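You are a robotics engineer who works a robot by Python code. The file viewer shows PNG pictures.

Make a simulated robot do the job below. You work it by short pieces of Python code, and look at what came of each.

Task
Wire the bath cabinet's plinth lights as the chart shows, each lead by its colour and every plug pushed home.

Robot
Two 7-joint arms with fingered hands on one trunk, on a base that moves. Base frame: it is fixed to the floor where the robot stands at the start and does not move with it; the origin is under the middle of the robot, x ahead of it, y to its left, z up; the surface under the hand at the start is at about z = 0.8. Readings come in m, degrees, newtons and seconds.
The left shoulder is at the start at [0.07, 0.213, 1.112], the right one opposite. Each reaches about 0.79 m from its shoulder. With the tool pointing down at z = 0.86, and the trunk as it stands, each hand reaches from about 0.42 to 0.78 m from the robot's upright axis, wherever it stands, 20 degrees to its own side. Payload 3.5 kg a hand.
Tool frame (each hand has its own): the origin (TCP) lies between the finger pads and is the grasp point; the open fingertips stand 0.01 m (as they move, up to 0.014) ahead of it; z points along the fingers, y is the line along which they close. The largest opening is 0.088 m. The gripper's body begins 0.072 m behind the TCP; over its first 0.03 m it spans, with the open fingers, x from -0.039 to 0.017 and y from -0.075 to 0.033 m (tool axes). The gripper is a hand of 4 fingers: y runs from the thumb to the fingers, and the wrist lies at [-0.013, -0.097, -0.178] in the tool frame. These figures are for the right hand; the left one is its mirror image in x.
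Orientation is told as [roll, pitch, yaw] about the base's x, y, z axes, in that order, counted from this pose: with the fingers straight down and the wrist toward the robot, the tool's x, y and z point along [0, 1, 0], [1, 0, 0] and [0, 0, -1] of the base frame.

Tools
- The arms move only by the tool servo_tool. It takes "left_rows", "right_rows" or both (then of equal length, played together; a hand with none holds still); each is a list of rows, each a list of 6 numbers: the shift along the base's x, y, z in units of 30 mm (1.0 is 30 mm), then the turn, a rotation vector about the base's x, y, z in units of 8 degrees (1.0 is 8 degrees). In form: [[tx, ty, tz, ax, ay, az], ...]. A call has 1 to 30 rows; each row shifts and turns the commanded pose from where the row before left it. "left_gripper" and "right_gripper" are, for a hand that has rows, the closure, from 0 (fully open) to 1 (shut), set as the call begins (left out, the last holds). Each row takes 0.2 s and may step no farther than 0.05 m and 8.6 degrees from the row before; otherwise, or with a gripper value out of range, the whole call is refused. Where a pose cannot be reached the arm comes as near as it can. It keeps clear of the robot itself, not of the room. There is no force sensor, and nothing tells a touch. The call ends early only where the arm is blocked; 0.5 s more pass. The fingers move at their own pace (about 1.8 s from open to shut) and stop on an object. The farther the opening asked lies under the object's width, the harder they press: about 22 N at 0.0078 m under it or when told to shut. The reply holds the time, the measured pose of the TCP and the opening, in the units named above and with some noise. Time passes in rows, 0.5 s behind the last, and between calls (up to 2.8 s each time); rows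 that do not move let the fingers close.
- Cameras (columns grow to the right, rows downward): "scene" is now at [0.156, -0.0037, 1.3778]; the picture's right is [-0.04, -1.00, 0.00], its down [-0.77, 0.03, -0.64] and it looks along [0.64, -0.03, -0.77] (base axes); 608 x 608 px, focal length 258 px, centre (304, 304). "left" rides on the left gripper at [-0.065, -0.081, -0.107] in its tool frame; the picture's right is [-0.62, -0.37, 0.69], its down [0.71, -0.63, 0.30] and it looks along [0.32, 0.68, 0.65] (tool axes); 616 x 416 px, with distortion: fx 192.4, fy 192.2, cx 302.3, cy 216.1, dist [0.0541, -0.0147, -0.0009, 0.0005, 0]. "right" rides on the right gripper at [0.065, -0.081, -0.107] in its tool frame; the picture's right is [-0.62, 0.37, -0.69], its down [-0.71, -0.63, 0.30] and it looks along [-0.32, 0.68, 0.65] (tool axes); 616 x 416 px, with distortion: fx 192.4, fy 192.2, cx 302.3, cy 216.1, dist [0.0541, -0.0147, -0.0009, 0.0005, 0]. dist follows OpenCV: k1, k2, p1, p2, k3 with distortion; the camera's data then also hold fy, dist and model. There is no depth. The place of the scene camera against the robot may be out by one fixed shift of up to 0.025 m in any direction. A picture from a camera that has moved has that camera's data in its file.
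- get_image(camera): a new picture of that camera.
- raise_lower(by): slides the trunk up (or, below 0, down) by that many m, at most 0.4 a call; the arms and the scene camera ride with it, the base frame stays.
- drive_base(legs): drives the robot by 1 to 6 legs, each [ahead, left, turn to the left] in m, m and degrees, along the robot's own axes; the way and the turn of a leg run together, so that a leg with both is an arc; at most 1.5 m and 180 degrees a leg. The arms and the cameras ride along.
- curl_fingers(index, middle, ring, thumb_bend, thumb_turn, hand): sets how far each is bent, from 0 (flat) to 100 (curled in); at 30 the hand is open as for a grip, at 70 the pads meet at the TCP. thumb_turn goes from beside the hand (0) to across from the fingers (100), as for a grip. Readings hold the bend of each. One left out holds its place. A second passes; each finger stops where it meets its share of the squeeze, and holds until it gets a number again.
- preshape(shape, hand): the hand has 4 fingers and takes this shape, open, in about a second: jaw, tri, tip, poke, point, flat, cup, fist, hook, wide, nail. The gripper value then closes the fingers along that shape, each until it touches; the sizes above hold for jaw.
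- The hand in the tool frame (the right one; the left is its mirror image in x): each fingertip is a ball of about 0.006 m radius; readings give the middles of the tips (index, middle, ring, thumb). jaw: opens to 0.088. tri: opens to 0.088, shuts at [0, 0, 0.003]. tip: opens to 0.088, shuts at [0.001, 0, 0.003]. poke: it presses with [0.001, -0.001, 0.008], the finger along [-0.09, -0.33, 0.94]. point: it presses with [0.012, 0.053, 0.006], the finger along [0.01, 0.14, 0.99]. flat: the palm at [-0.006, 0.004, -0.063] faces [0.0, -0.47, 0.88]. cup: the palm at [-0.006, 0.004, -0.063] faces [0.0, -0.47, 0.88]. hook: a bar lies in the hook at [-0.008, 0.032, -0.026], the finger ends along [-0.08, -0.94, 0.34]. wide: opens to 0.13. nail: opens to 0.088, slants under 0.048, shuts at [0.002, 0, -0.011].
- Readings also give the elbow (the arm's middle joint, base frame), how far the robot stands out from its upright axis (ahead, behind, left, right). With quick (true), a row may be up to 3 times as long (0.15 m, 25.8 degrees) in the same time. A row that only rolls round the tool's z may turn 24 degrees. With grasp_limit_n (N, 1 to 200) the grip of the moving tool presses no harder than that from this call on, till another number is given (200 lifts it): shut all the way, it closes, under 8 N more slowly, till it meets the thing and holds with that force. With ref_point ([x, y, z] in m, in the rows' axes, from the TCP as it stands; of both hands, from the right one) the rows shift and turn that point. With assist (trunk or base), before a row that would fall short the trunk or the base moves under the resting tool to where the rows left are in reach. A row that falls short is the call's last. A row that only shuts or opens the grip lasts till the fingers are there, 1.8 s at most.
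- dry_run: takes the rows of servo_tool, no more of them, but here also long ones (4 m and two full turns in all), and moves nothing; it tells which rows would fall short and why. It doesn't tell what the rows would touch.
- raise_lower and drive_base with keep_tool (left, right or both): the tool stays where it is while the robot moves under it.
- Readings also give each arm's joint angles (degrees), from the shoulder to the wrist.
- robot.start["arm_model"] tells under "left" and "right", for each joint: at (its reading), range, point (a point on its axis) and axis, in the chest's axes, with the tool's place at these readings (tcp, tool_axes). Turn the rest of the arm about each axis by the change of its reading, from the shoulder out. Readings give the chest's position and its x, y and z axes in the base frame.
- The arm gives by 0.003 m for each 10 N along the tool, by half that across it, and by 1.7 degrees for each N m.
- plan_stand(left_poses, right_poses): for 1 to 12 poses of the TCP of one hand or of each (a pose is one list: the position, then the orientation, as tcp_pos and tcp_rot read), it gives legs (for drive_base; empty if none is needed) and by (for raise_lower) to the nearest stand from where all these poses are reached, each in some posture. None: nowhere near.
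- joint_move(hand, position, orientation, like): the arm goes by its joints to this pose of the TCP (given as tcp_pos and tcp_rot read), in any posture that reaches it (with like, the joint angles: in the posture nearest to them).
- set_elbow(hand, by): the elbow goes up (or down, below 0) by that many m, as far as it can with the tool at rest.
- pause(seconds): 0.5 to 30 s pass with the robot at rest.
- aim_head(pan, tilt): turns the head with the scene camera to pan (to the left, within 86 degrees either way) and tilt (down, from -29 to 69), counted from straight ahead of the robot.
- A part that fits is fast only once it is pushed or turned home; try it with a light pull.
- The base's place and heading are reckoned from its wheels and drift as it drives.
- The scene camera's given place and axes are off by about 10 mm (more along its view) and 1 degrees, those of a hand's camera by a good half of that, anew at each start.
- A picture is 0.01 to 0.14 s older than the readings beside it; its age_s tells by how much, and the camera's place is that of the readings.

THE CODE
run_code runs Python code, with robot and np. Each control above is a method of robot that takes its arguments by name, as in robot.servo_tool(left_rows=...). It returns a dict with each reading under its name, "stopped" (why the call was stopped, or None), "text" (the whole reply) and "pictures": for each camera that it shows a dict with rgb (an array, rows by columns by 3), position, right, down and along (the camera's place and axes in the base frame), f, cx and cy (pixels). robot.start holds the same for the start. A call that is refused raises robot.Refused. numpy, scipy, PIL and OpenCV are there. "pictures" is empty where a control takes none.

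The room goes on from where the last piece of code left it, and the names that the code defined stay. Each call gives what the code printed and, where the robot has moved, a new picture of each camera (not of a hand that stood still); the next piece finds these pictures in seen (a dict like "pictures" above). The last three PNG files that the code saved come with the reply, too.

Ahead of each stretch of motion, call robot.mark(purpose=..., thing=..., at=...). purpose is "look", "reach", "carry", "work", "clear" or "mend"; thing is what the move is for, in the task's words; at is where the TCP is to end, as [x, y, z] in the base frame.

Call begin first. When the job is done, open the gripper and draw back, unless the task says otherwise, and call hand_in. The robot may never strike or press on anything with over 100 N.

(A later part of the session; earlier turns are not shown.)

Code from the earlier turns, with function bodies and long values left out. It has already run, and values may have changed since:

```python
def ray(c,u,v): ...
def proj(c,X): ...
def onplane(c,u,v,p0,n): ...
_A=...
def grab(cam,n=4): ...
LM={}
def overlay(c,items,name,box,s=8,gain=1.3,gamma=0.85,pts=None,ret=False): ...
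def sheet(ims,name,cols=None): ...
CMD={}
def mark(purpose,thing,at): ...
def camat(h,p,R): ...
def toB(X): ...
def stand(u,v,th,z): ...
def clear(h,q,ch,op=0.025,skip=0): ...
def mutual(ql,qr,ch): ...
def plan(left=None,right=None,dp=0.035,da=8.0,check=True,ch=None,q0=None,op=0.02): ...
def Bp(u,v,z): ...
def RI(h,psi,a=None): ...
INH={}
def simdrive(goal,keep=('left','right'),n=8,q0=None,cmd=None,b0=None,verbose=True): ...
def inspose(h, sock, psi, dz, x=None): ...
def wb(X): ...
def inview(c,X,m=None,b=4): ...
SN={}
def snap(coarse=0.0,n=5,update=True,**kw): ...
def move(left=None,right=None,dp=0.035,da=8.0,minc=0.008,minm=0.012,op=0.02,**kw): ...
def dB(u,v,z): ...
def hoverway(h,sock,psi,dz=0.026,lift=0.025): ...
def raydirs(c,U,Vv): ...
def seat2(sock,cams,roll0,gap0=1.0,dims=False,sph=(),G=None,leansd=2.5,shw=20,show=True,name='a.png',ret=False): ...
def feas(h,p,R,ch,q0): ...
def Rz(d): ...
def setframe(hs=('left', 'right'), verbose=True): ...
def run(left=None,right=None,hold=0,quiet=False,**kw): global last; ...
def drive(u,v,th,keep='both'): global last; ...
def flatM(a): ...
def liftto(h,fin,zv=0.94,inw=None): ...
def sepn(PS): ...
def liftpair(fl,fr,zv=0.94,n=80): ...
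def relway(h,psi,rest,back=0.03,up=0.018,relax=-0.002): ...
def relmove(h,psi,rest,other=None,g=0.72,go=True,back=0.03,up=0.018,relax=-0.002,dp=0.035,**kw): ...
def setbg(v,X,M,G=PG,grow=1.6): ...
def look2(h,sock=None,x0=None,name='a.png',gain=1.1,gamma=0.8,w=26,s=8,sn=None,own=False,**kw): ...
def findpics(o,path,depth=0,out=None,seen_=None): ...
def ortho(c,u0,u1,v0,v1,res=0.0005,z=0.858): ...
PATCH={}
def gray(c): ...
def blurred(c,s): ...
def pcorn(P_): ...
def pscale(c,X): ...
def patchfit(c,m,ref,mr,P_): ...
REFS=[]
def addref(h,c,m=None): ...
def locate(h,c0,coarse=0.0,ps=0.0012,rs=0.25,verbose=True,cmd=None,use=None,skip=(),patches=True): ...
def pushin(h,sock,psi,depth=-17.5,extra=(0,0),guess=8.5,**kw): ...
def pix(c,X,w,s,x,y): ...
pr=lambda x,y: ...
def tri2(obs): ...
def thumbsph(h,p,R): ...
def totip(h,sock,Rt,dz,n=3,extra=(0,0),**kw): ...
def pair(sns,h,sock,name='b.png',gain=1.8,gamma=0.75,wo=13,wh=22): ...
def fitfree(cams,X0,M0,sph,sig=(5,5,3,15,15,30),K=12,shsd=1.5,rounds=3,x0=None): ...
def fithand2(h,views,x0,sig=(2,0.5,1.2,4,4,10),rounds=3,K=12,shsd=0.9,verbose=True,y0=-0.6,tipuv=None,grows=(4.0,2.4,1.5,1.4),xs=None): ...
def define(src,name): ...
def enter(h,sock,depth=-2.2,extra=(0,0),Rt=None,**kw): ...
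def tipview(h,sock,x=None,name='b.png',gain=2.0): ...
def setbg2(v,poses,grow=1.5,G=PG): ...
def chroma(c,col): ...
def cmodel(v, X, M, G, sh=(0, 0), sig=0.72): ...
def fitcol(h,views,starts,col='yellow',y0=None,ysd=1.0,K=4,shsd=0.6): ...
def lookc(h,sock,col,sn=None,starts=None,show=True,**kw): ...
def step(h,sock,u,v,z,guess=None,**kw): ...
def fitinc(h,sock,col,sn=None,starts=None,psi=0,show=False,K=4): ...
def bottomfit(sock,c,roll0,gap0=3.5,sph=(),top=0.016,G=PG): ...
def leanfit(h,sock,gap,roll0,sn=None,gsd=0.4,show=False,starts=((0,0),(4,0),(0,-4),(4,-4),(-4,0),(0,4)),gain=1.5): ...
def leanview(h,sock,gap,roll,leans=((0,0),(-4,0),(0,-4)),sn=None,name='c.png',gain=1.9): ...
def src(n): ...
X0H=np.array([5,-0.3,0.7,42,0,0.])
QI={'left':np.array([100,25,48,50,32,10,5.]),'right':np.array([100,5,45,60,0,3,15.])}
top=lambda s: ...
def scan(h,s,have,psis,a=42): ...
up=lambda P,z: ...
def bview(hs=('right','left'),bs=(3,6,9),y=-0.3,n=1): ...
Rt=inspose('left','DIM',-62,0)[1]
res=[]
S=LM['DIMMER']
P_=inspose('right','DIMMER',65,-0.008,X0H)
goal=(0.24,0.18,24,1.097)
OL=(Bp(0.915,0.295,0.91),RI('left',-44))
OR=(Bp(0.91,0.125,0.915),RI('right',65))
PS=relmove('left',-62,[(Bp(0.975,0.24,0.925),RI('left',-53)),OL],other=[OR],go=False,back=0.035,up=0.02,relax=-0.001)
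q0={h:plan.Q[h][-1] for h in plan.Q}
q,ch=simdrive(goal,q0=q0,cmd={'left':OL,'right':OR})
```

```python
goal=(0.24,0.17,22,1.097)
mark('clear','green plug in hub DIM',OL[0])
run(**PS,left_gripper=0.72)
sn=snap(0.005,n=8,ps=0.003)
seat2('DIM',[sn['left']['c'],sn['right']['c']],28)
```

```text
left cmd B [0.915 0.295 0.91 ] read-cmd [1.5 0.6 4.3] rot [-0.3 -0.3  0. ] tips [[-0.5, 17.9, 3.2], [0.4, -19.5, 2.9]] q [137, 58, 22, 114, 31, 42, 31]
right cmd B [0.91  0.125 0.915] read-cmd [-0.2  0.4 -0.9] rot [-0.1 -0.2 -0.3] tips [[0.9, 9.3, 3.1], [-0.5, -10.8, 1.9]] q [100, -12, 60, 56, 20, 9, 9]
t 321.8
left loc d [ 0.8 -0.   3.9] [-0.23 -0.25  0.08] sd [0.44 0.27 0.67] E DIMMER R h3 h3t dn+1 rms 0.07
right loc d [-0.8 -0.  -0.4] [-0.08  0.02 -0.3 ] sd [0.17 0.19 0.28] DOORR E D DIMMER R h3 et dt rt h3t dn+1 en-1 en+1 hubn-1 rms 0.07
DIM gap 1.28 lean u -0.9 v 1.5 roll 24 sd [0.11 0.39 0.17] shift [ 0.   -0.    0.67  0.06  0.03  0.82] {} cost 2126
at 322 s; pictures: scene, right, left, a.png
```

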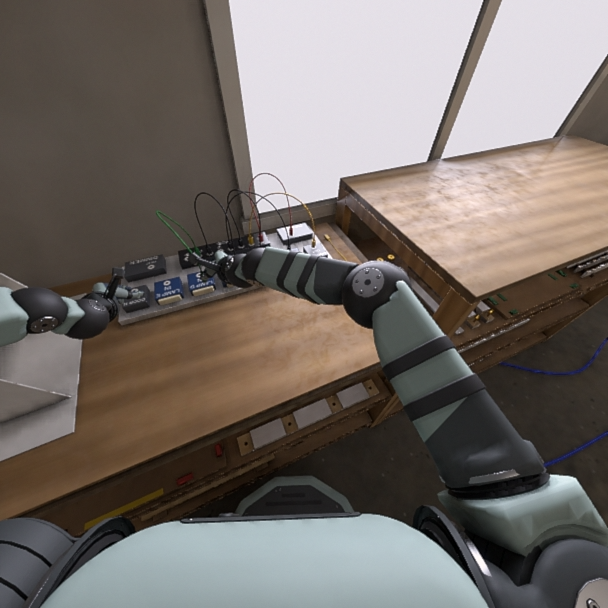

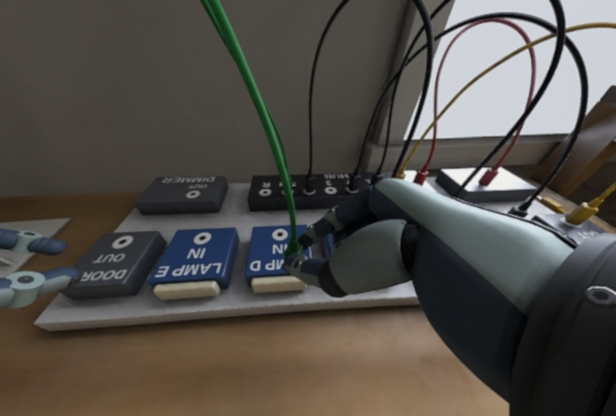

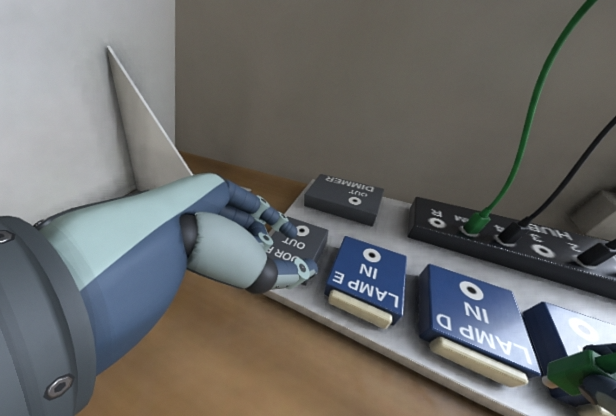

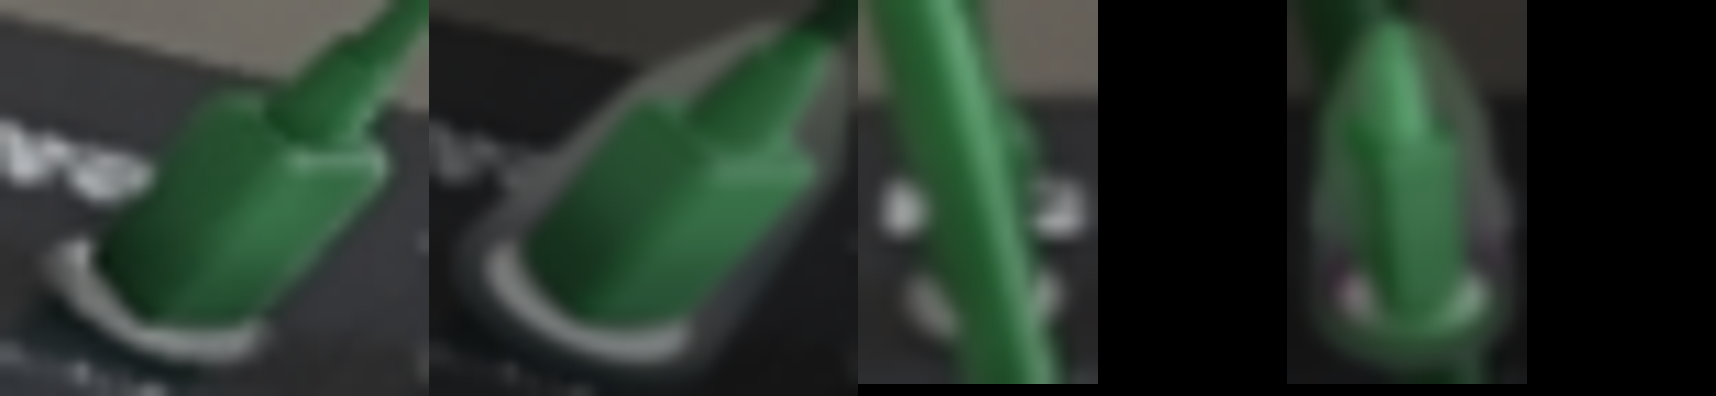

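```python
print(seat2('DIM',[sn['left']['c']],28,show=False))
addref('left',sn['left']['c'],sn['left']['m']);addref('right',sn['right']['c'],sn['right']['m'])
mark('carry','green lead to DIMMER',inspose('right','DIMMER',65,0.018)[0])
drive(*goal[:3],keep='both')
sn=snap(0.008,n=6,ps=0.005,rs=0.6);setframe()
x,xe=lookm('right','DIMMER',gain=1.6,y0=-0.3)
```

```text
DIM gap 1.17 lean u 0.9 v 0.2 roll 17 sd [0.15 0.51 0.27] shift [-0.04  0.04  0.66] {} cost 1033
[ 1.1732  0.9089  0.1997 17.1796 -0.0364  0.0419  0.6575]
drive [-0.005  0.033] 42.1 t 328.5 stopped None [ 0.239  0.174 22.114  1.094]
  left moved [ 0.  10.5  0.4] [0.4 0.2 0.6] q [107.0, -10.0, 49.7, 61.9, 27.8, 16.2, 32.5]
  right moved [2.9 9.4 0.3] [ 0.4 -0.4  1.1] q [121.6, 60.1, 41.9, 109.2, 21.9, 32.3, 7.1]
left loc d [0. 0. 0.] [0. 0. 0.] sd [5. 5. 5.]  rms 0.0
right loc d [0. 0. 0.] [0. 0. 0.] sd [5. 5. 5.]  rms 0.0
frame yaw 0.55 off at hands [[1.4, 6.6, 0.6], [3.3, 5.6, 0.5]] base [ 0.238  0.174 21.25   1.094]
edge fit [ 4.1 -0.8  2.6 41.9 -0.1  3.1] [-17.3  -0.9  22. ] y0 -0.3
  cost 580 edge 95 [ 5.4 -0.5  2.8 42.8  0.3  0.8] tip [-17.8  -0.3  23.4]
  cost 594 edge 96 [ 5.2 -0.5  2.8 42.6  0.2  0.6] tip [-17.8  -0.4  23.1]
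  cost 598 edge 95 [ 5.2 -0.5  2.8 42.7  0.4  0.9] tip [-17.8  -0.3  23.2]
  cost 611 edge 95 [ 5.2 -0.5  2.7 42.5  0.4  0.8] tip [-17.9  -0.3  23. ]
edge tip-socket (u,v,z) mm [-159.66 -145.49   29.  ] lean deg [-0.1 -0.1]
fit tip-socket (u,v,z) mm [-158.89 -145.11   27.75] lean deg [0.6 0.5]
at 329 s; pictures: scene, right, left, a.png
```

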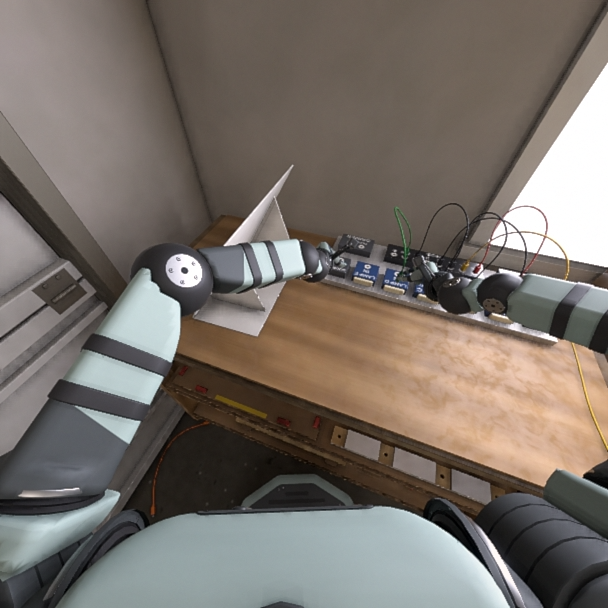

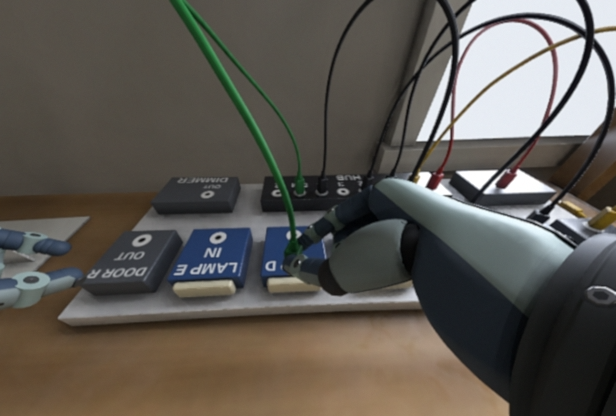

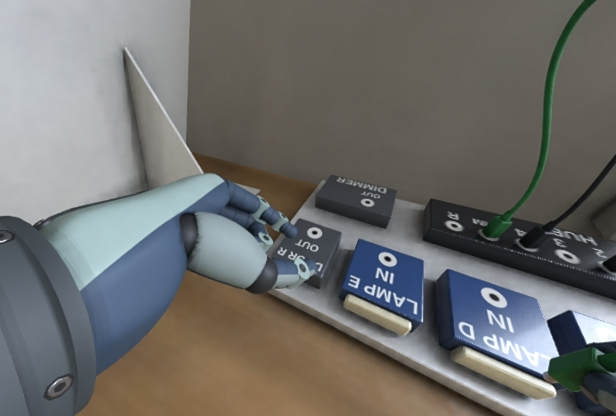

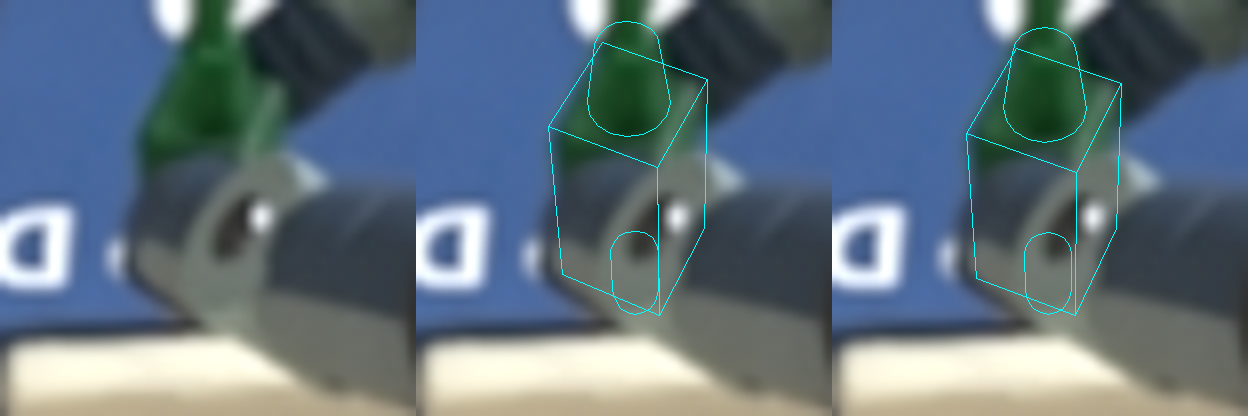

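```python
for h in('left','right'): CMD[h]=(CMD[h][0]+dB(0,12,0),Rz(0.7)@CMD[h][1])
sn=snap(0.012,n=6,ps=0.006,rs=0.8);sn=snap(0.003,n=8,ps=0.003,rs=0.4);setframe()
for h in sn: print(h,toB(sn[h]['p']).round(4))
x,xe=lookm('right','DIMMER',gain=1.6,y0=-0.3)
```

```text
left loc d [-2.4  2.1 -0.4] [0.41 0.2  0.47] sd [0.37 0.22 0.63] DOORR E DIMMER R h3 et rt h3t dn+1 en-1 en+1 dimmern-1 hubn-1 rms 0.09
right loc d [1.1 2.5 0.7] [ 0.4  -0.3   0.82] sd [0.18 0.25 0.32] DOORR E DIMMER h3 doorrt et dimmert h3t dn+1 en-1 en+1 doorrn-1 dimmern-1 dimmern+1 rms 0.04
left loc d [-0.1  0.1  0.2] [ 0.01  0.03 -0.02] sd [0.35 0.23 0.61] DOORR E DIMMER R et rt h3t dn+1 en-1 en+1 dimmern-1 hubn-1 rms 0.08
right loc d [-0.  0. -0.] [-0.01 -0.01  0.  ] sd [0.17 0.24 0.31] DOORR E DIMMER h3 doorrt et dimmert h3t dn+1 en-1 en+1 doorrn-1 dimmern-1 dimmern+1 hubn-1 rms 0.05
frame yaw -0.79 off at hands [[2.2, -7.8, 0.8], [0.5, -8.7, -0.3]] base [ 0.238  0.173 22.588  1.094]
left [0.9133 0.3091 0.9137]
right [0.9103 0.1395 0.9154]
edge fit [ 4.2 -0.8  2.6 42.   0.1  2.7] [-17.4  -0.8  22.1] y0 -0.3
  cost 603 edge 96 [ 5.4 -0.5  2.8 42.8  0.4  0.9] tip [-17.8  -0.3  23.3]
  cost 610 edge 97 [ 5.2 -0.5  2.8 42.8  0.3  0.5] tip [-17.7  -0.4  23.2]
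  cost 617 edge 97 [ 5.2 -0.5  2.8 42.8  0.4  0.9] tip [-17.7  -0.3  23.2]
  cost 631 edge 96 [ 5.2 -0.5  2.7 42.5  0.4  0.8] tip [-17.8  -0.3  23. ]
edge tip-socket (u,v,z) mm [-158.5  -130.74   29.7 ] lean deg [0.3 0.4]
fit tip-socket (u,v,z) mm [-157.76 -130.41   28.52] lean deg [0.9 0.9]
at 329 s; pictures: a.png
```

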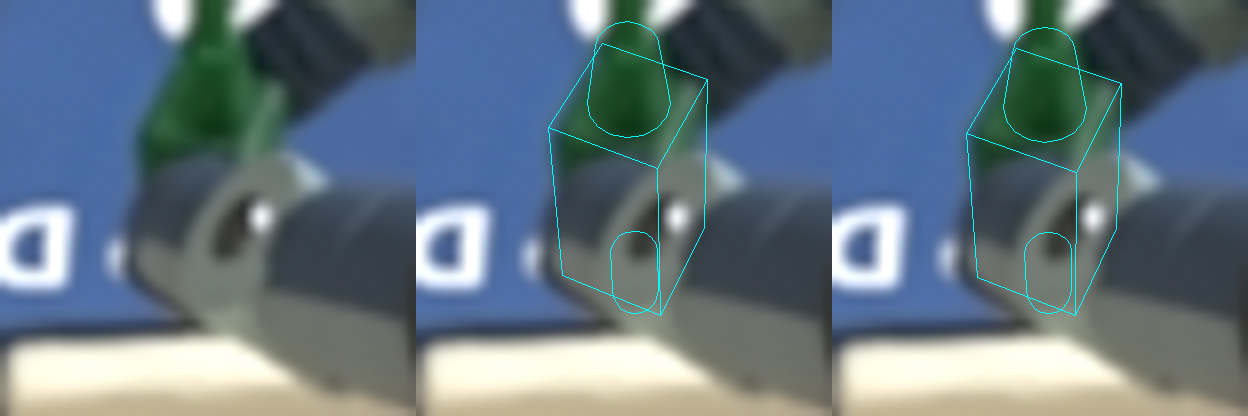

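```python
INH['right']=np.array([5.2,-0.5,2.7,42.6,0.3,1])
W=hoverway('right','DIMMER',63,dz=0.018,lift=0.02)
obs=(Bp(0.915,0.335,0.897),RI('left',-40))
if move(right=W,left=[obs],op=0.012,dp=0.03):
    s0=snap(0.005,n=8,ps=0.003)
    x,xe=lookm('right','DIMMER',gain=1.5,y0=-0.3)
```

```text
left rows 8 ikerr [0. 0.] clear (0.044, 'mods', 6, 7) end (0.044, 'mods', 6) q [104, -9, 48, 60, 27, 17, 32] min [104, -10, 48, 60, 27, 15, 32] max [106, -9, 49, 60, 27, 17, 32]
right rows 8 ikerr [0.    0.002] clear (0.038, 'mods', 7, 8) end (0.038, 'mods', 7) q [96, 16, 50, 36, 23, 3, 15] min [96, 16, 42, 36, 22, 3, 8] max [121, 59, 51, 108, 25, 32, 16]
left cables (0.247, 'Ci', 1, 1)
right cables (0.071, 'Ci', 9, 1)
mutual (0.059, 3)
every row is in reach
left cmd B [0.915 0.335 0.897] read-cmd [-1.2  2.4 -1.7] rot [-0.1  0.2 -0.1] tips [[-0.5, 17.9, 3.2], [0.4, -19.5, 2.9]] q [105, -8, 48, 62, 27, 18, 33]
right cmd B [1.0688 0.27   0.9047] read-cmd [0.3 1.9 2.8] rot [ 0.  -0.4 -0. ] tips [[0.5, 8.3, 3.2], [0.3, -10.2, 1.9]] q [98, 17, 49, 40, 23, 4, 16]
t 331.2
left loc d [-0.6  2.2 -1.8] [ 0.01  0.18 -0.12] sd [0.42 0.32 0.63] DIMMER R et rt dn-1 en-1 en+1 rms 0.1
right loc d [1.3 2.2 0.5] [ 0.01 -0.01 -0.  ] sd [1.46 0.43 2.81] DIMMER rms 0.01
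edge fit [ 5.6 -0.4  2.7 39.1 -2.8  0.7] [-19.3  -1.7  22.2] y0 -0.3
  cost 755 edge 198 [ 6.1 -0.4  2.5 40.9  0.6 -0.6] tip [-19.2  -0.1  23. ]
  cost 755 edge 198 [ 6.1 -0.4  2.5 40.9  0.6 -0.5] tip [-19.2  -0.1  23. ]
  cost 756 edge 197 [ 6.1 -0.4  2.5 40.9  0.6 -0.6] tip [-19.2  -0.1  23. ]
  cost 757 edge 198 [ 6.1 -0.4  2.5 40.9  0.6 -0.5] tip [-19.2  -0.1  23. ]
edge tip-socket (u,v,z) mm [-0.66  1.35 18.08] lean deg [-4.3 -1.6]
fit tip-socket (u,v,z) mm [ 1.04  1.21 17.54] lean deg [-0.5 -1.6]
at 331 s; pictures: scene, right, left, a.png
```

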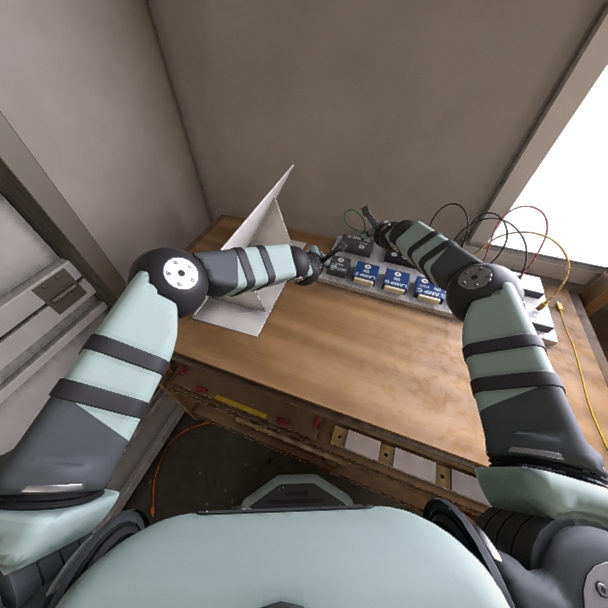

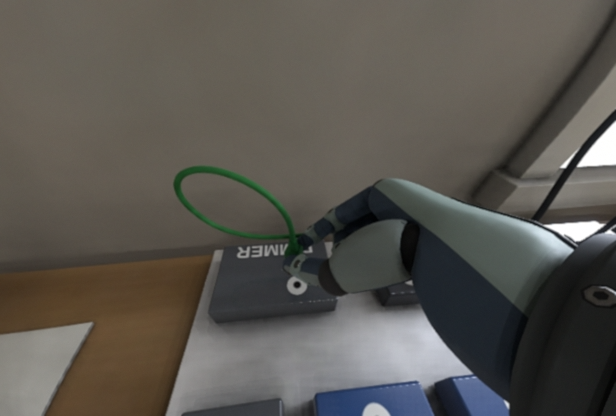

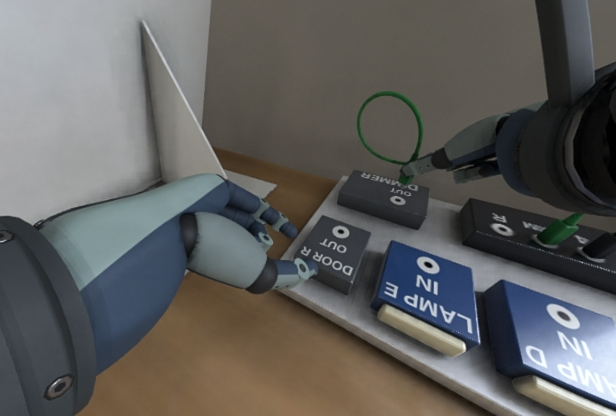

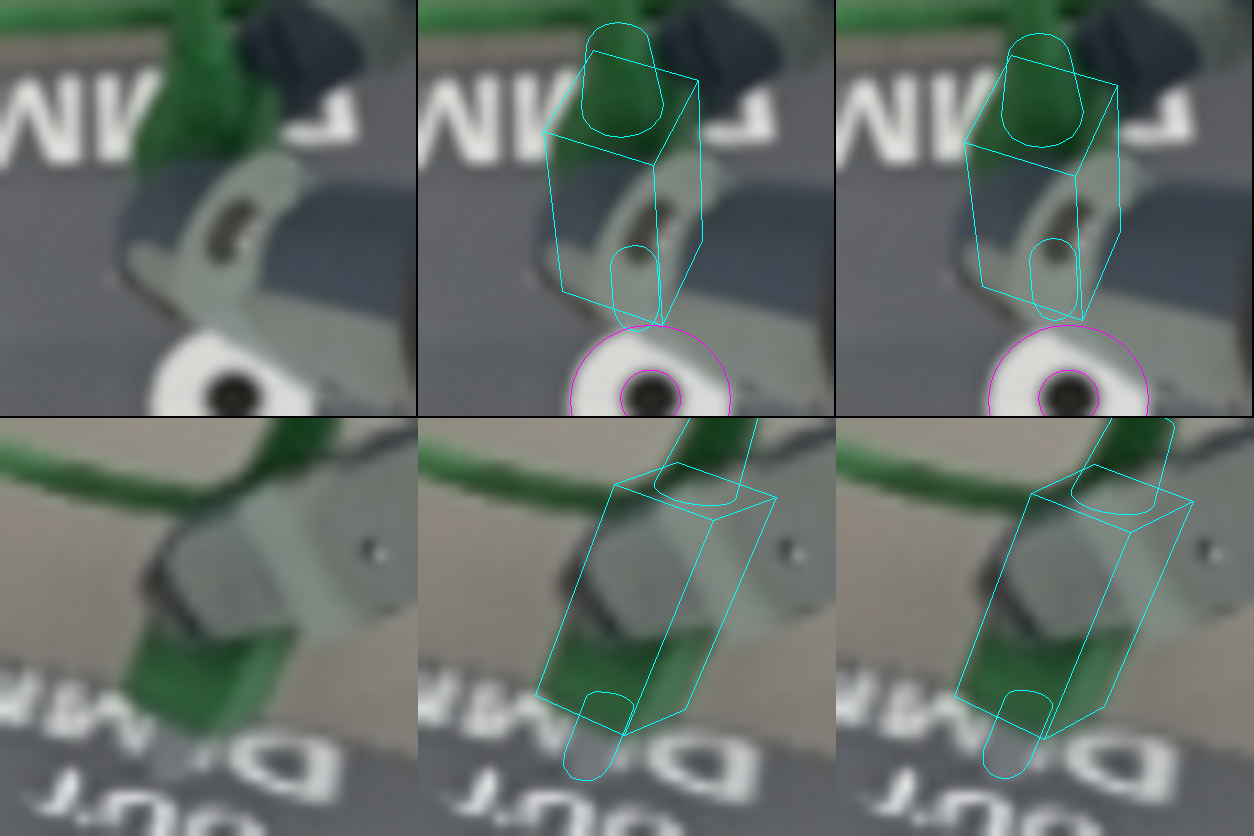

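```python
cl=SN['left']['c'];cr=SN['right']['c'];cs=grab('scene',6)
overlay(cl,[],'a.png',(330,0,616,290),5,gain=2.2,gamma=0.7)
overlay(cr,[],'b.png',(160,130,460,330),5,gain=2.0,gamma=0.7)
overlay(cs,[],'c.png',(320,185,480,300),9,gain=2.0,gamma=0.7)
```

```text
at 331 s; pictures: a.png, b.png, c.png
```

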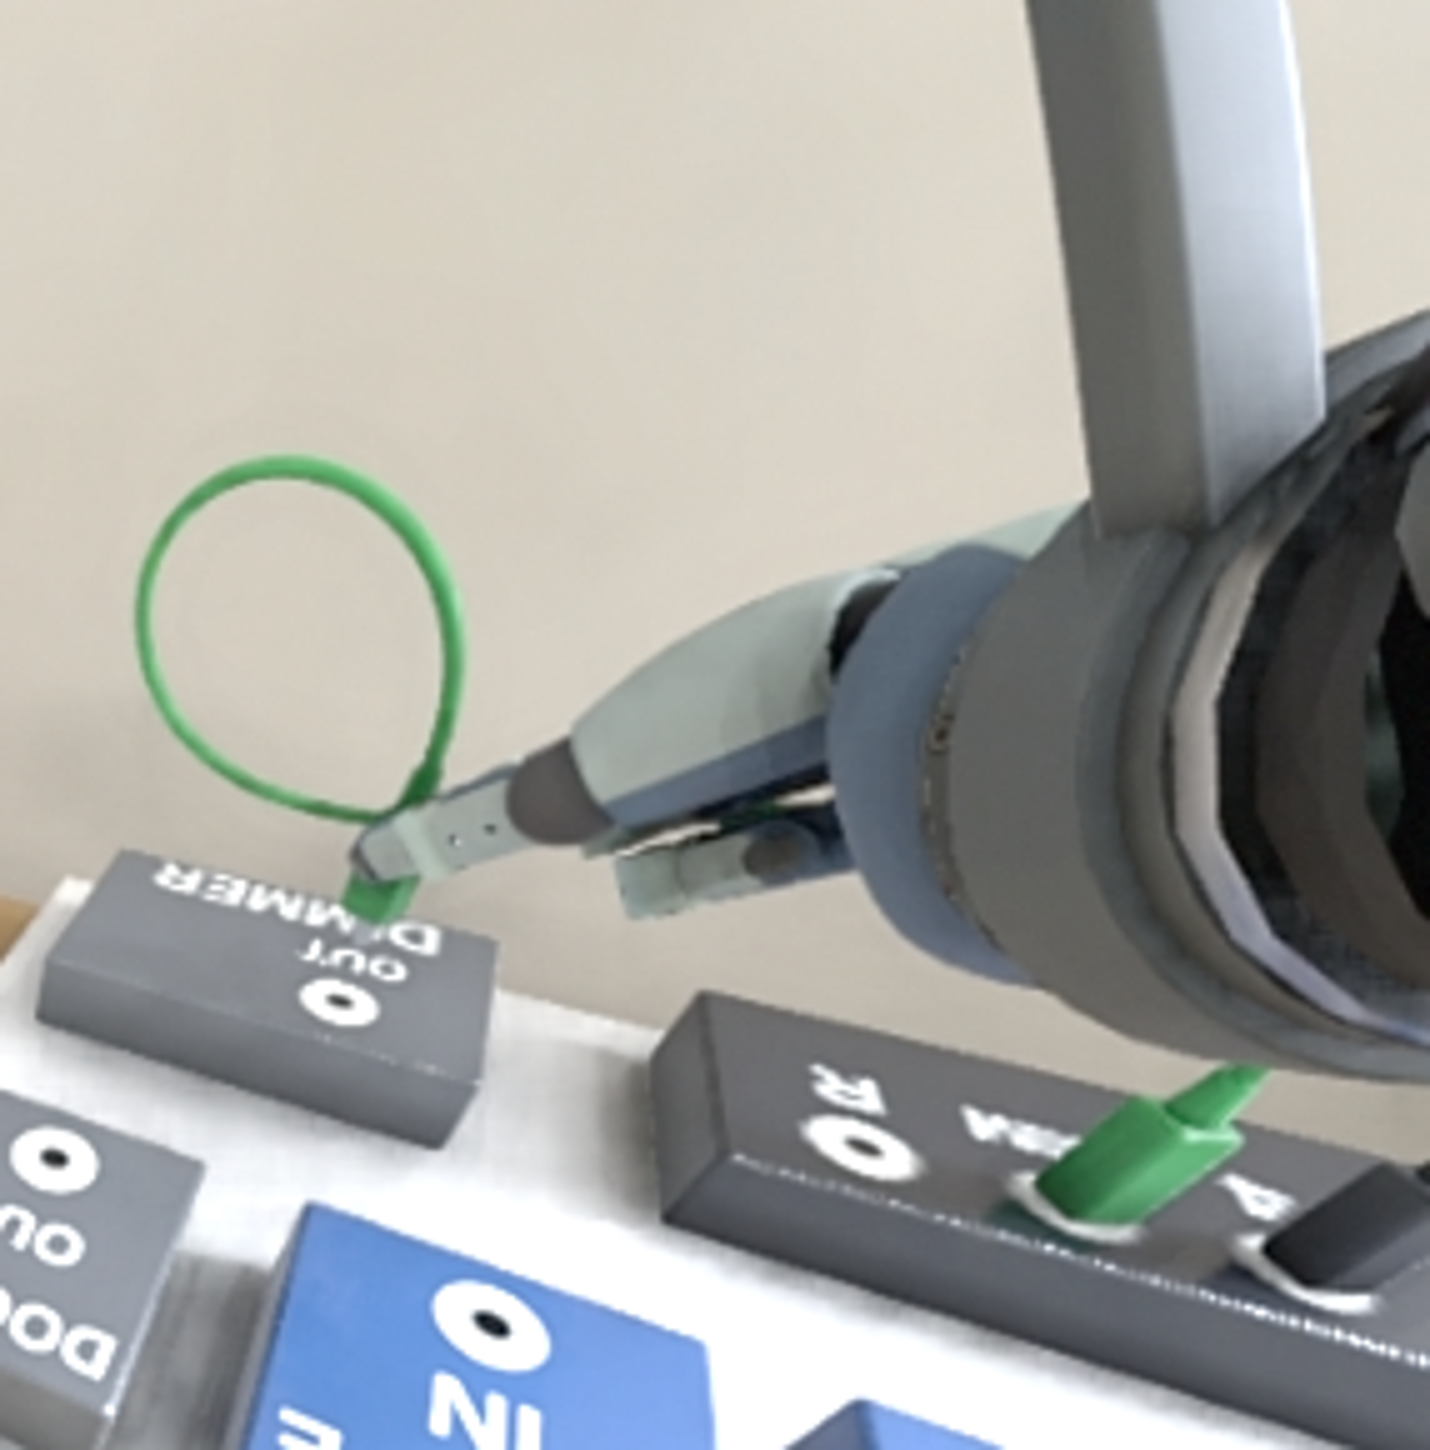

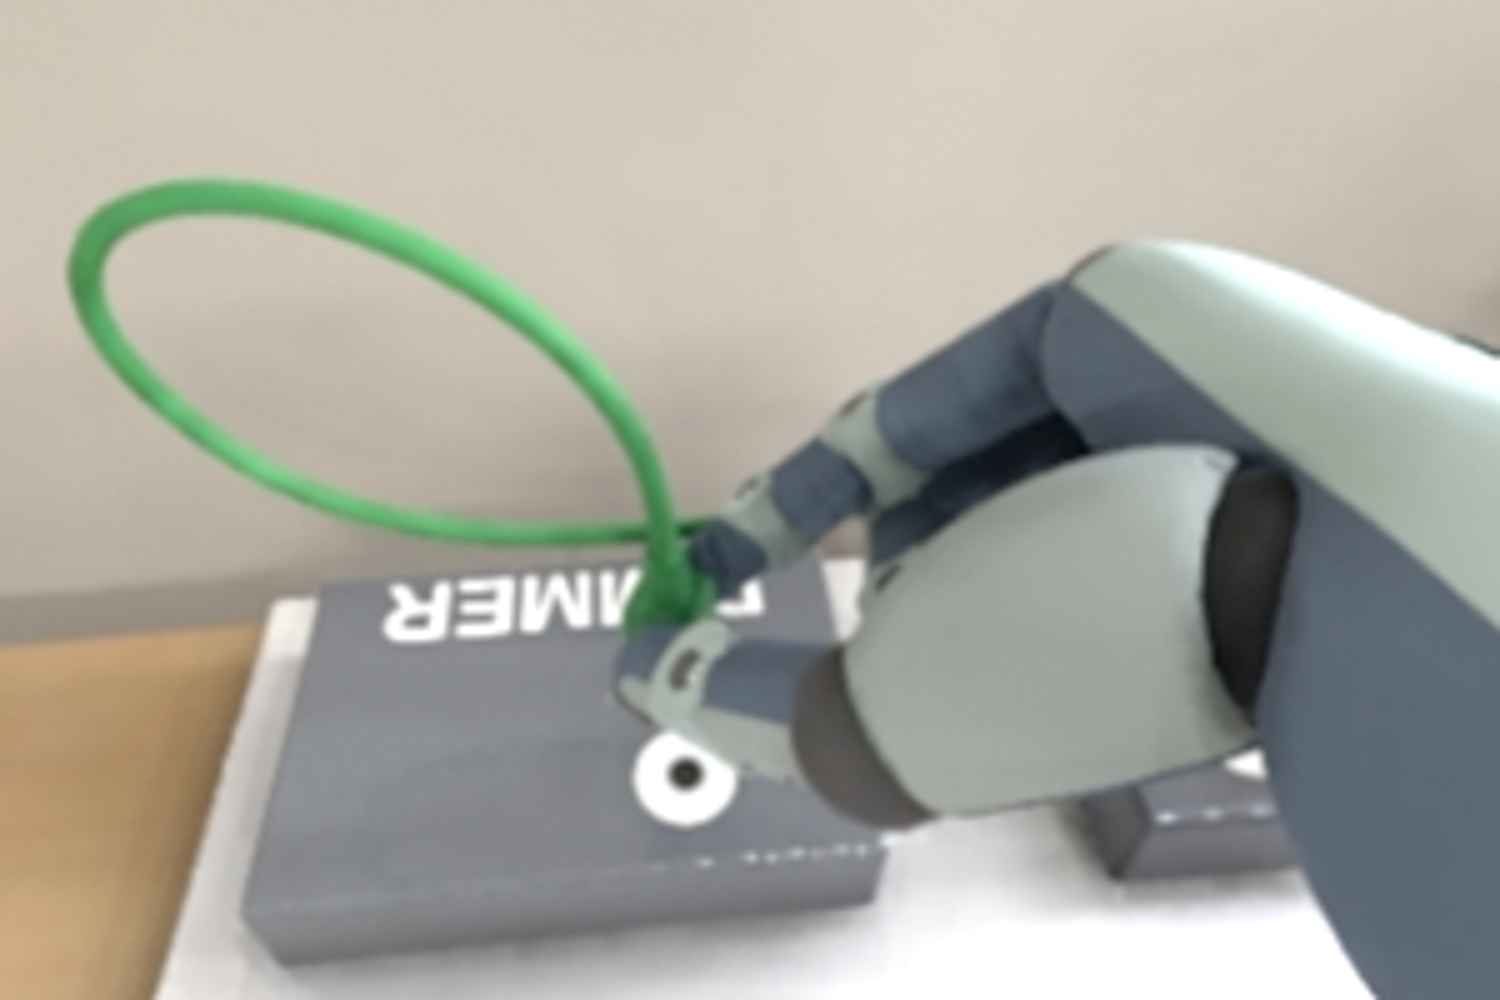

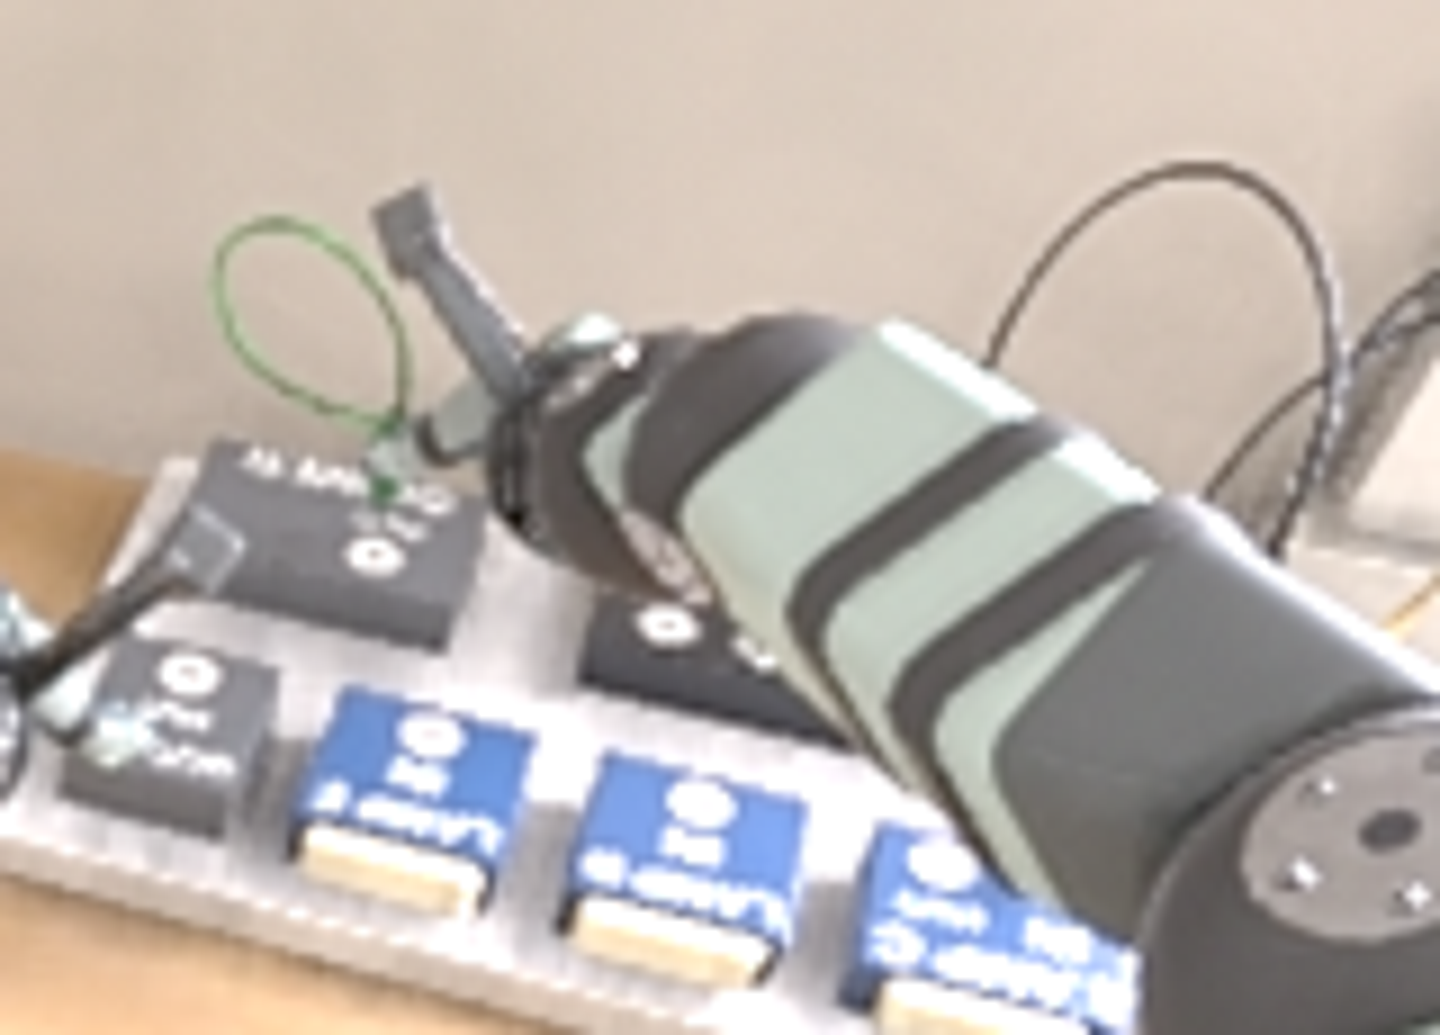

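```python
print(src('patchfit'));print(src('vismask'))
for k,v in PATCH.items():
    if 'dimmer' in k.lower() or 'door' in k.lower() or k.lower() in('et','en-1','en+1','hubn+1','hubn-1'): print(k,toB(v[0]).round(4),[np.round(a,4) if not isinstance(a,np.ndarray) or a.size<10 else a.shape for a in v[1:]])
print(len(REFS))
```

```text
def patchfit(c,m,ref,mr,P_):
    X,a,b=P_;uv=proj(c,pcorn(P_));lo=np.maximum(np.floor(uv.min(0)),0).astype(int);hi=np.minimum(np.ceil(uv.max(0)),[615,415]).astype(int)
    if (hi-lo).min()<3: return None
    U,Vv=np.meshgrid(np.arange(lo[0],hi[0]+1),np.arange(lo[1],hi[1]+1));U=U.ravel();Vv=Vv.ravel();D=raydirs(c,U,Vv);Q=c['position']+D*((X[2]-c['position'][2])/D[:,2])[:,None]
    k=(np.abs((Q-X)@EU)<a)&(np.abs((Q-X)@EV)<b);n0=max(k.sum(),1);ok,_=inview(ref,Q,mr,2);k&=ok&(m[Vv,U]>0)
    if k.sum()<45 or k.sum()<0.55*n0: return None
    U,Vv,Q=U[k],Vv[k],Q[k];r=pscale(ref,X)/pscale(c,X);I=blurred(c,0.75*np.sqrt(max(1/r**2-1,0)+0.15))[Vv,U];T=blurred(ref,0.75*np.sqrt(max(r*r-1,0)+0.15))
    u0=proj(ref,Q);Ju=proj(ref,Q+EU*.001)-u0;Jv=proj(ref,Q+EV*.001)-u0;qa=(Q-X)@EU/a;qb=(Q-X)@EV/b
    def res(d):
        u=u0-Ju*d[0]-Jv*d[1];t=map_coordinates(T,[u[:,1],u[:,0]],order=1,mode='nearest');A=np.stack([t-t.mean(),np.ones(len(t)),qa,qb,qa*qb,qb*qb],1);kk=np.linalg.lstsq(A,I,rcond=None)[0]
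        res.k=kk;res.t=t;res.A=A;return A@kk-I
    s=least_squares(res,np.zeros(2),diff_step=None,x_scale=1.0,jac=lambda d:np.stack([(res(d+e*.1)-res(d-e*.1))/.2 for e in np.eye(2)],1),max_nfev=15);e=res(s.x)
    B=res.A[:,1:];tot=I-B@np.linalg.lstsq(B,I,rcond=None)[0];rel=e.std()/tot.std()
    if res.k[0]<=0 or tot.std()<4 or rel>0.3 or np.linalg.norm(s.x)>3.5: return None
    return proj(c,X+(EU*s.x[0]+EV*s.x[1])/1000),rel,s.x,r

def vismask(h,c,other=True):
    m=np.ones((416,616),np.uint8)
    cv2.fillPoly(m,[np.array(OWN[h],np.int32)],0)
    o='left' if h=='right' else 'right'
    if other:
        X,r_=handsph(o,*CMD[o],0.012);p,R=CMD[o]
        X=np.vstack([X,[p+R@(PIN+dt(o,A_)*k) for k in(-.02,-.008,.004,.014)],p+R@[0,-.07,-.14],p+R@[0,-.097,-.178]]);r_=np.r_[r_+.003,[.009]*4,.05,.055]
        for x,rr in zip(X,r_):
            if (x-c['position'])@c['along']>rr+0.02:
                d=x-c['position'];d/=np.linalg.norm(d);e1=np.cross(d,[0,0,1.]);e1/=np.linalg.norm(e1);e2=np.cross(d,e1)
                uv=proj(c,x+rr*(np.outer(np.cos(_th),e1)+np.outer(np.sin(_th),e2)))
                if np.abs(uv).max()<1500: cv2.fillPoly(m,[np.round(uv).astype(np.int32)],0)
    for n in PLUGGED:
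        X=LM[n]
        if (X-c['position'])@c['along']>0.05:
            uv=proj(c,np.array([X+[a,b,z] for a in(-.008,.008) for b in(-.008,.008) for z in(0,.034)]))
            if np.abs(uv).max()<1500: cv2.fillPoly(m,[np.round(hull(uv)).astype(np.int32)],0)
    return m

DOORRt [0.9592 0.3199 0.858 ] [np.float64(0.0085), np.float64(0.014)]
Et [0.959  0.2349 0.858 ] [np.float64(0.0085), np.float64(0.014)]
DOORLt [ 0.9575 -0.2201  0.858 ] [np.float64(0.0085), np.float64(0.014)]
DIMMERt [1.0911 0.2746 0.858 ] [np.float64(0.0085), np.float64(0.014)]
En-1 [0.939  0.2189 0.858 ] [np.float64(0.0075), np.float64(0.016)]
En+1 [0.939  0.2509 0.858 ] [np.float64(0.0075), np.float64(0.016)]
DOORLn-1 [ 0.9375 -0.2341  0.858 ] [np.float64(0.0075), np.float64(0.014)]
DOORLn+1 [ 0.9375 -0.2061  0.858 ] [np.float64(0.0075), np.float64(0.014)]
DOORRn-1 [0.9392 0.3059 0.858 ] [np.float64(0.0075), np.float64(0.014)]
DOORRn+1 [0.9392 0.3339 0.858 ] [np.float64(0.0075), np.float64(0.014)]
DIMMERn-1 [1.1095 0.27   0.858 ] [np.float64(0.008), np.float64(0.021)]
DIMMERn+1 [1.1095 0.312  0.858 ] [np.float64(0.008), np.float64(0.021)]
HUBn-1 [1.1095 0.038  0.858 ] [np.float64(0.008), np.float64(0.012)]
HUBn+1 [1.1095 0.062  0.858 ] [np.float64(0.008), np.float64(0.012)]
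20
at 331 s; pictures: none, as the robot has not moved
```

```python
addref('right',sn['right']['c'],sn['right']['m']);addref('left',sn['left']['c'],sn['left']['m'])
exec(src('patchfit').replace('def patchfit','def patchfit_').replace('rel>0.3','rel>0.6'))
c=SN['right']['c'];m=SN['right']['m']
PATCH['DIMMERm']=(Bp(1.1095,0.303,0.858),0.009,0.016)
for n in('DIMMERn+1','DIMMERm'):
  for i,(r_,mr) in enumerate(REFS):
    if inview(r_,PATCH[n][0],mr,3)[0][0]:
        o_=patchfit_(c,m,r_,mr,PATCH[n]);print(n,i,toB(r_['position']).round(2),None if o_ is None else (round(o_[1],2),o_[2].round(2),round(o_[3],2)))
sheet([overlay(dict(rgb=c['rgb']*(0.4+0.6*m[...,None])),[proj(c,pcorn(PATCH[n])) for n in('DIMMERn+1','DIMMERm')],'',(180,200,380,340),6,ret=True)],'a.png')
```

```text
DIMMERn+1 1 [ 0.78 -0.04  1.05] (np.float64(0.52), array([-2.23, -1.68]), np.float64(0.33))
DIMMERn+1 2 [ 0.82 -0.13  1.05] None
DIMMERn+1 3 [0.79 0.   1.07] None
DIMMERn+1 6 [ 0.96 -0.05  1.02] (np.float64(0.41), array([-0.97, -0.26]), np.float64(0.72))
DIMMERn+1 7 [ 0.82 -0.05  1.04] (np.float64(0.41), array([-0.96, -0.53]), np.float64(0.56))
DIMMERn+1 15 [ 0.8  -0.    1.02] (np.float64(0.51), array([-0.54,  0.14]), np.float64(0.53))
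DIMMERn+1 18 [0.83 0.25 1.03] (np.float64(0.36), array([ 0.01, -0.16]), np.float64(0.5))
DIMMERn+1 19 [0.82 0.13 1.03] (np.float64(0.41), array([-0.05,  0.07]), np.float64(0.53))
DIMMERn+1 20 [0.82 0.14 1.03] (np.float64(0.36), array([0.02, 0.08]), np.float64(0.52))
DIMMERn+1 21 [0.83 0.26 1.03] (np.float64(0.33), array([-0.38, -0.17]), np.float64(0.52))
DIMMERm 1 [ 0.78 -0.04  1.05] (np.float64(0.49), array([-2.19, -1.28]), np.float64(0.34))
DIMMERm 2 [ 0.82 -0.13  1.05] None
DIMMERm 3 [0.79 0.   1.07] None
DIMMERm 6 [ 0.96 -0.05  1.02] (np.float64(0.39), array([-0.96, -0.16]), np.float64(0.73))
DIMMERm 7 [ 0.82 -0.05  1.04] (np.float64(0.36), array([-0.98, -0.32]), np.float64(0.56))
DIMMERm 15 [ 0.8  -0.    1.02] (np.float64(0.45), array([-0.41,  0.28]), np.float64(0.53))
DIMMERm 17 [0.8  0.   1.02] (np.float64(0.53), array([-0.61,  0.4 ]), np.float64(0.54))
DIMMERm 18 [0.83 0.25 1.03] (np.float64(0.36), array([-0.21, -0.1 ]), np.float64(0.52))
DIMMERm 19 [0.82 0.13 1.03] (np.float64(0.35), array([-0.01,  0.12]), np.float64(0.53))
DIMMERm 20 [0.82 0.14 1.03] (np.float64(0.32), array([-0.08,  0.1 ]), np.float64(0.52))
DIMMERm 21 [0.83 0.26 1.03] (np.float64(0.31), array([-0.48, -0.05]), np.float64(0.53))
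at 331 s; pictures: a.png
```

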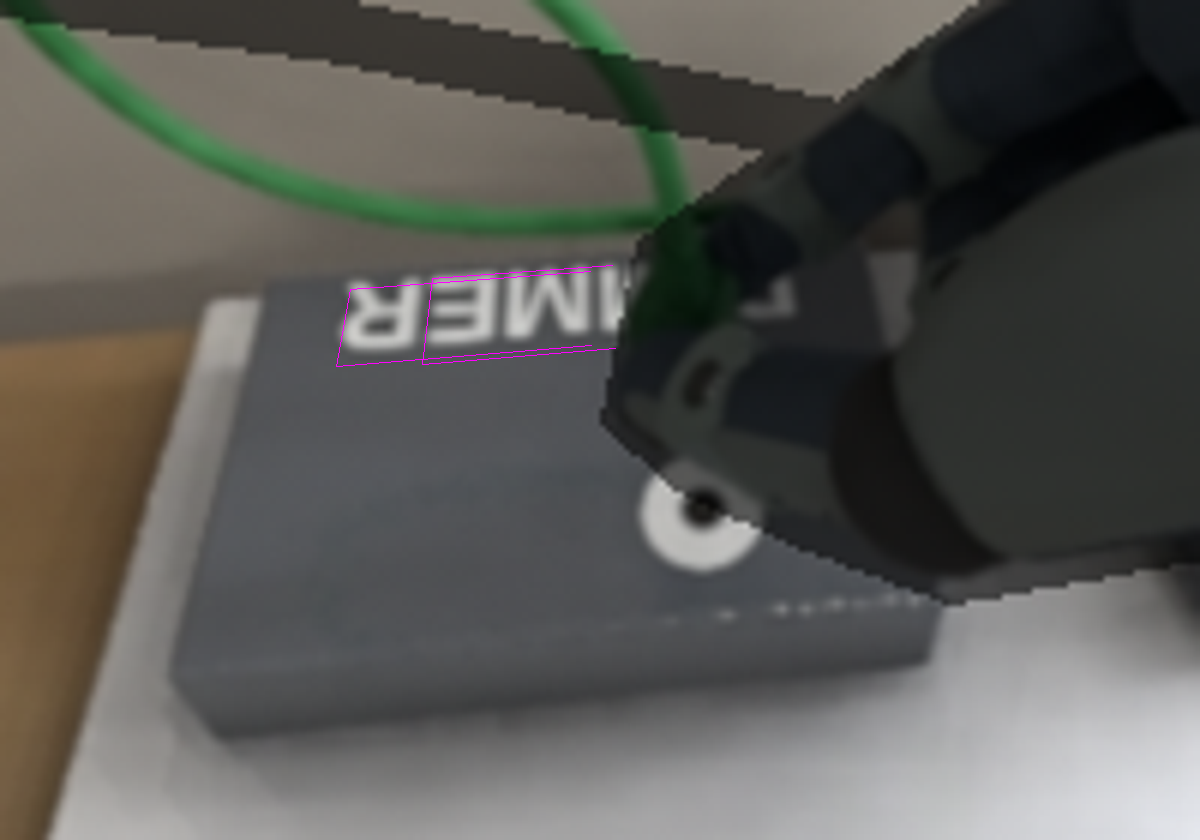

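```python
addref('right',SN['right']['c'],SN['right']['m'])
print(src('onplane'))
cn=onplane(c,180+175/6,200+672/6,0.858) if True else None
print(toB(cn))
PATCH['DIMMERc']=(np.array(cn),0.008,0.008)
INH['right']=np.array([5.8,-0.4,2.55,41.1,0.2,-0.3])
Rt=inspose('right','DIMMER',63,0)[1]
totip('right','DIMMER',Rt,0.004,extra=(0.0,0.5),only='right')
s1=snap(0.0,n=8,ps=0.003)
x,xe=lookm('right','DIMMER',gain=1.5,y0=-0.3)
tipview('right','DIMMER',x,gain=1.5)
```

```text
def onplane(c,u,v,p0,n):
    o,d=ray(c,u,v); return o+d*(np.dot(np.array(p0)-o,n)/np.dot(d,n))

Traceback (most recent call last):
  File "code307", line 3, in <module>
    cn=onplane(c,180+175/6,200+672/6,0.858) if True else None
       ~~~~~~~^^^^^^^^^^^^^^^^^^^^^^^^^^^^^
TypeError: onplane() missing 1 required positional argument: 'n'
at 331 s; pictures: none, as the robot has not moved
```

```python
if not callable(ray):
    print('ray shadowed')
D=raydirs(c,np.array([180+175/6.]),np.array([200+672/6.]))[0];cn=c['position']+D*((0.858-c['position'][2])/D[2])
print(toB(cn))
PATCH['DIMMERc']=(np.array(cn),0.008,0.008)
INH['right']=np.array([5.8,-0.4,2.55,41.1,0.2,-0.3])
Rt=inspose('right','DIMMER',63,0)[1]
totip('right','DIMMER',Rt,0.004,extra=(0.0,0.5),only='right')
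s1=snap(0.0,n=8,ps=0.003)
x,xe=lookm('right','DIMMER',gain=1.5,y0=-0.3)
tipview('right','DIMMER',x,gain=1.5)
```

```text
[1.0544 0.3465 0.858 ]
left cmd B [0.9144 0.3372 0.8952] read-cmd [-1.   0.6 -0.2] rot [-0.1  0.1 -0. ] tips [[-0.5, 17.9, 3.2], [0.4, -19.5, 2.9]] q [105, -8, 48, 62, 27, 18, 33]
right cmd B [1.0688 0.2706 0.8913] read-cmd [-1.3  0.8  0.1] rot [-0.  -0.3  0. ] tips [[0.5, 8.3, 3.2], [0.3, -10.2, 1.9]] q [96, 18, 49, 41, 20, 7, 17]
t 332.2
left loc d [-0.7  0.7  0.4] [ 0.13 -0.02 -0.06] sd [0.49 0.4  0.8 ] R et dn+1 en-1 en+1 dimmerc rms 0.11
right loc d [-1.1  1.7 -0.8] [ 0.02  0.02 -0.08] sd [0.29 0.29 0.49] E dimmern+1 dimmerm dimmerc rms 0.19
edge fit [ 6.  -0.5  2.6 39.6 -1.6 -1.3] [-19.5  -1.3  22.6] y0 -0.3
  cost 824 edge 180 [ 6.1 -0.2  2.8 40.9  0.5 -0.4] tip [-19.    0.   23.2]
  cost 856 edge 178 [ 6.  -0.2  2.9 41.7  1.2 -0.6] tip [-18.6   0.4  23.5]
  cost 866 edge 178 [ 6.1 -0.2  2.9 41.5  1.1 -0.6] tip [-18.7   0.3  23.5]
  cost 872 edge 179 [ 6.1 -0.3  2.9 41.5  1.1 -0.7] tip [-18.7   0.3  23.5]
edge tip-socket (u,v,z) mm [-2.3   2.05  2.91] lean deg [-2.3 -0.5]
fit tip-socket (u,v,z) mm [-0.72  2.23  2.92] lean deg [ 0.2 -0.3]
at 332 s; pictures: scene, right, a.png, b.png
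```

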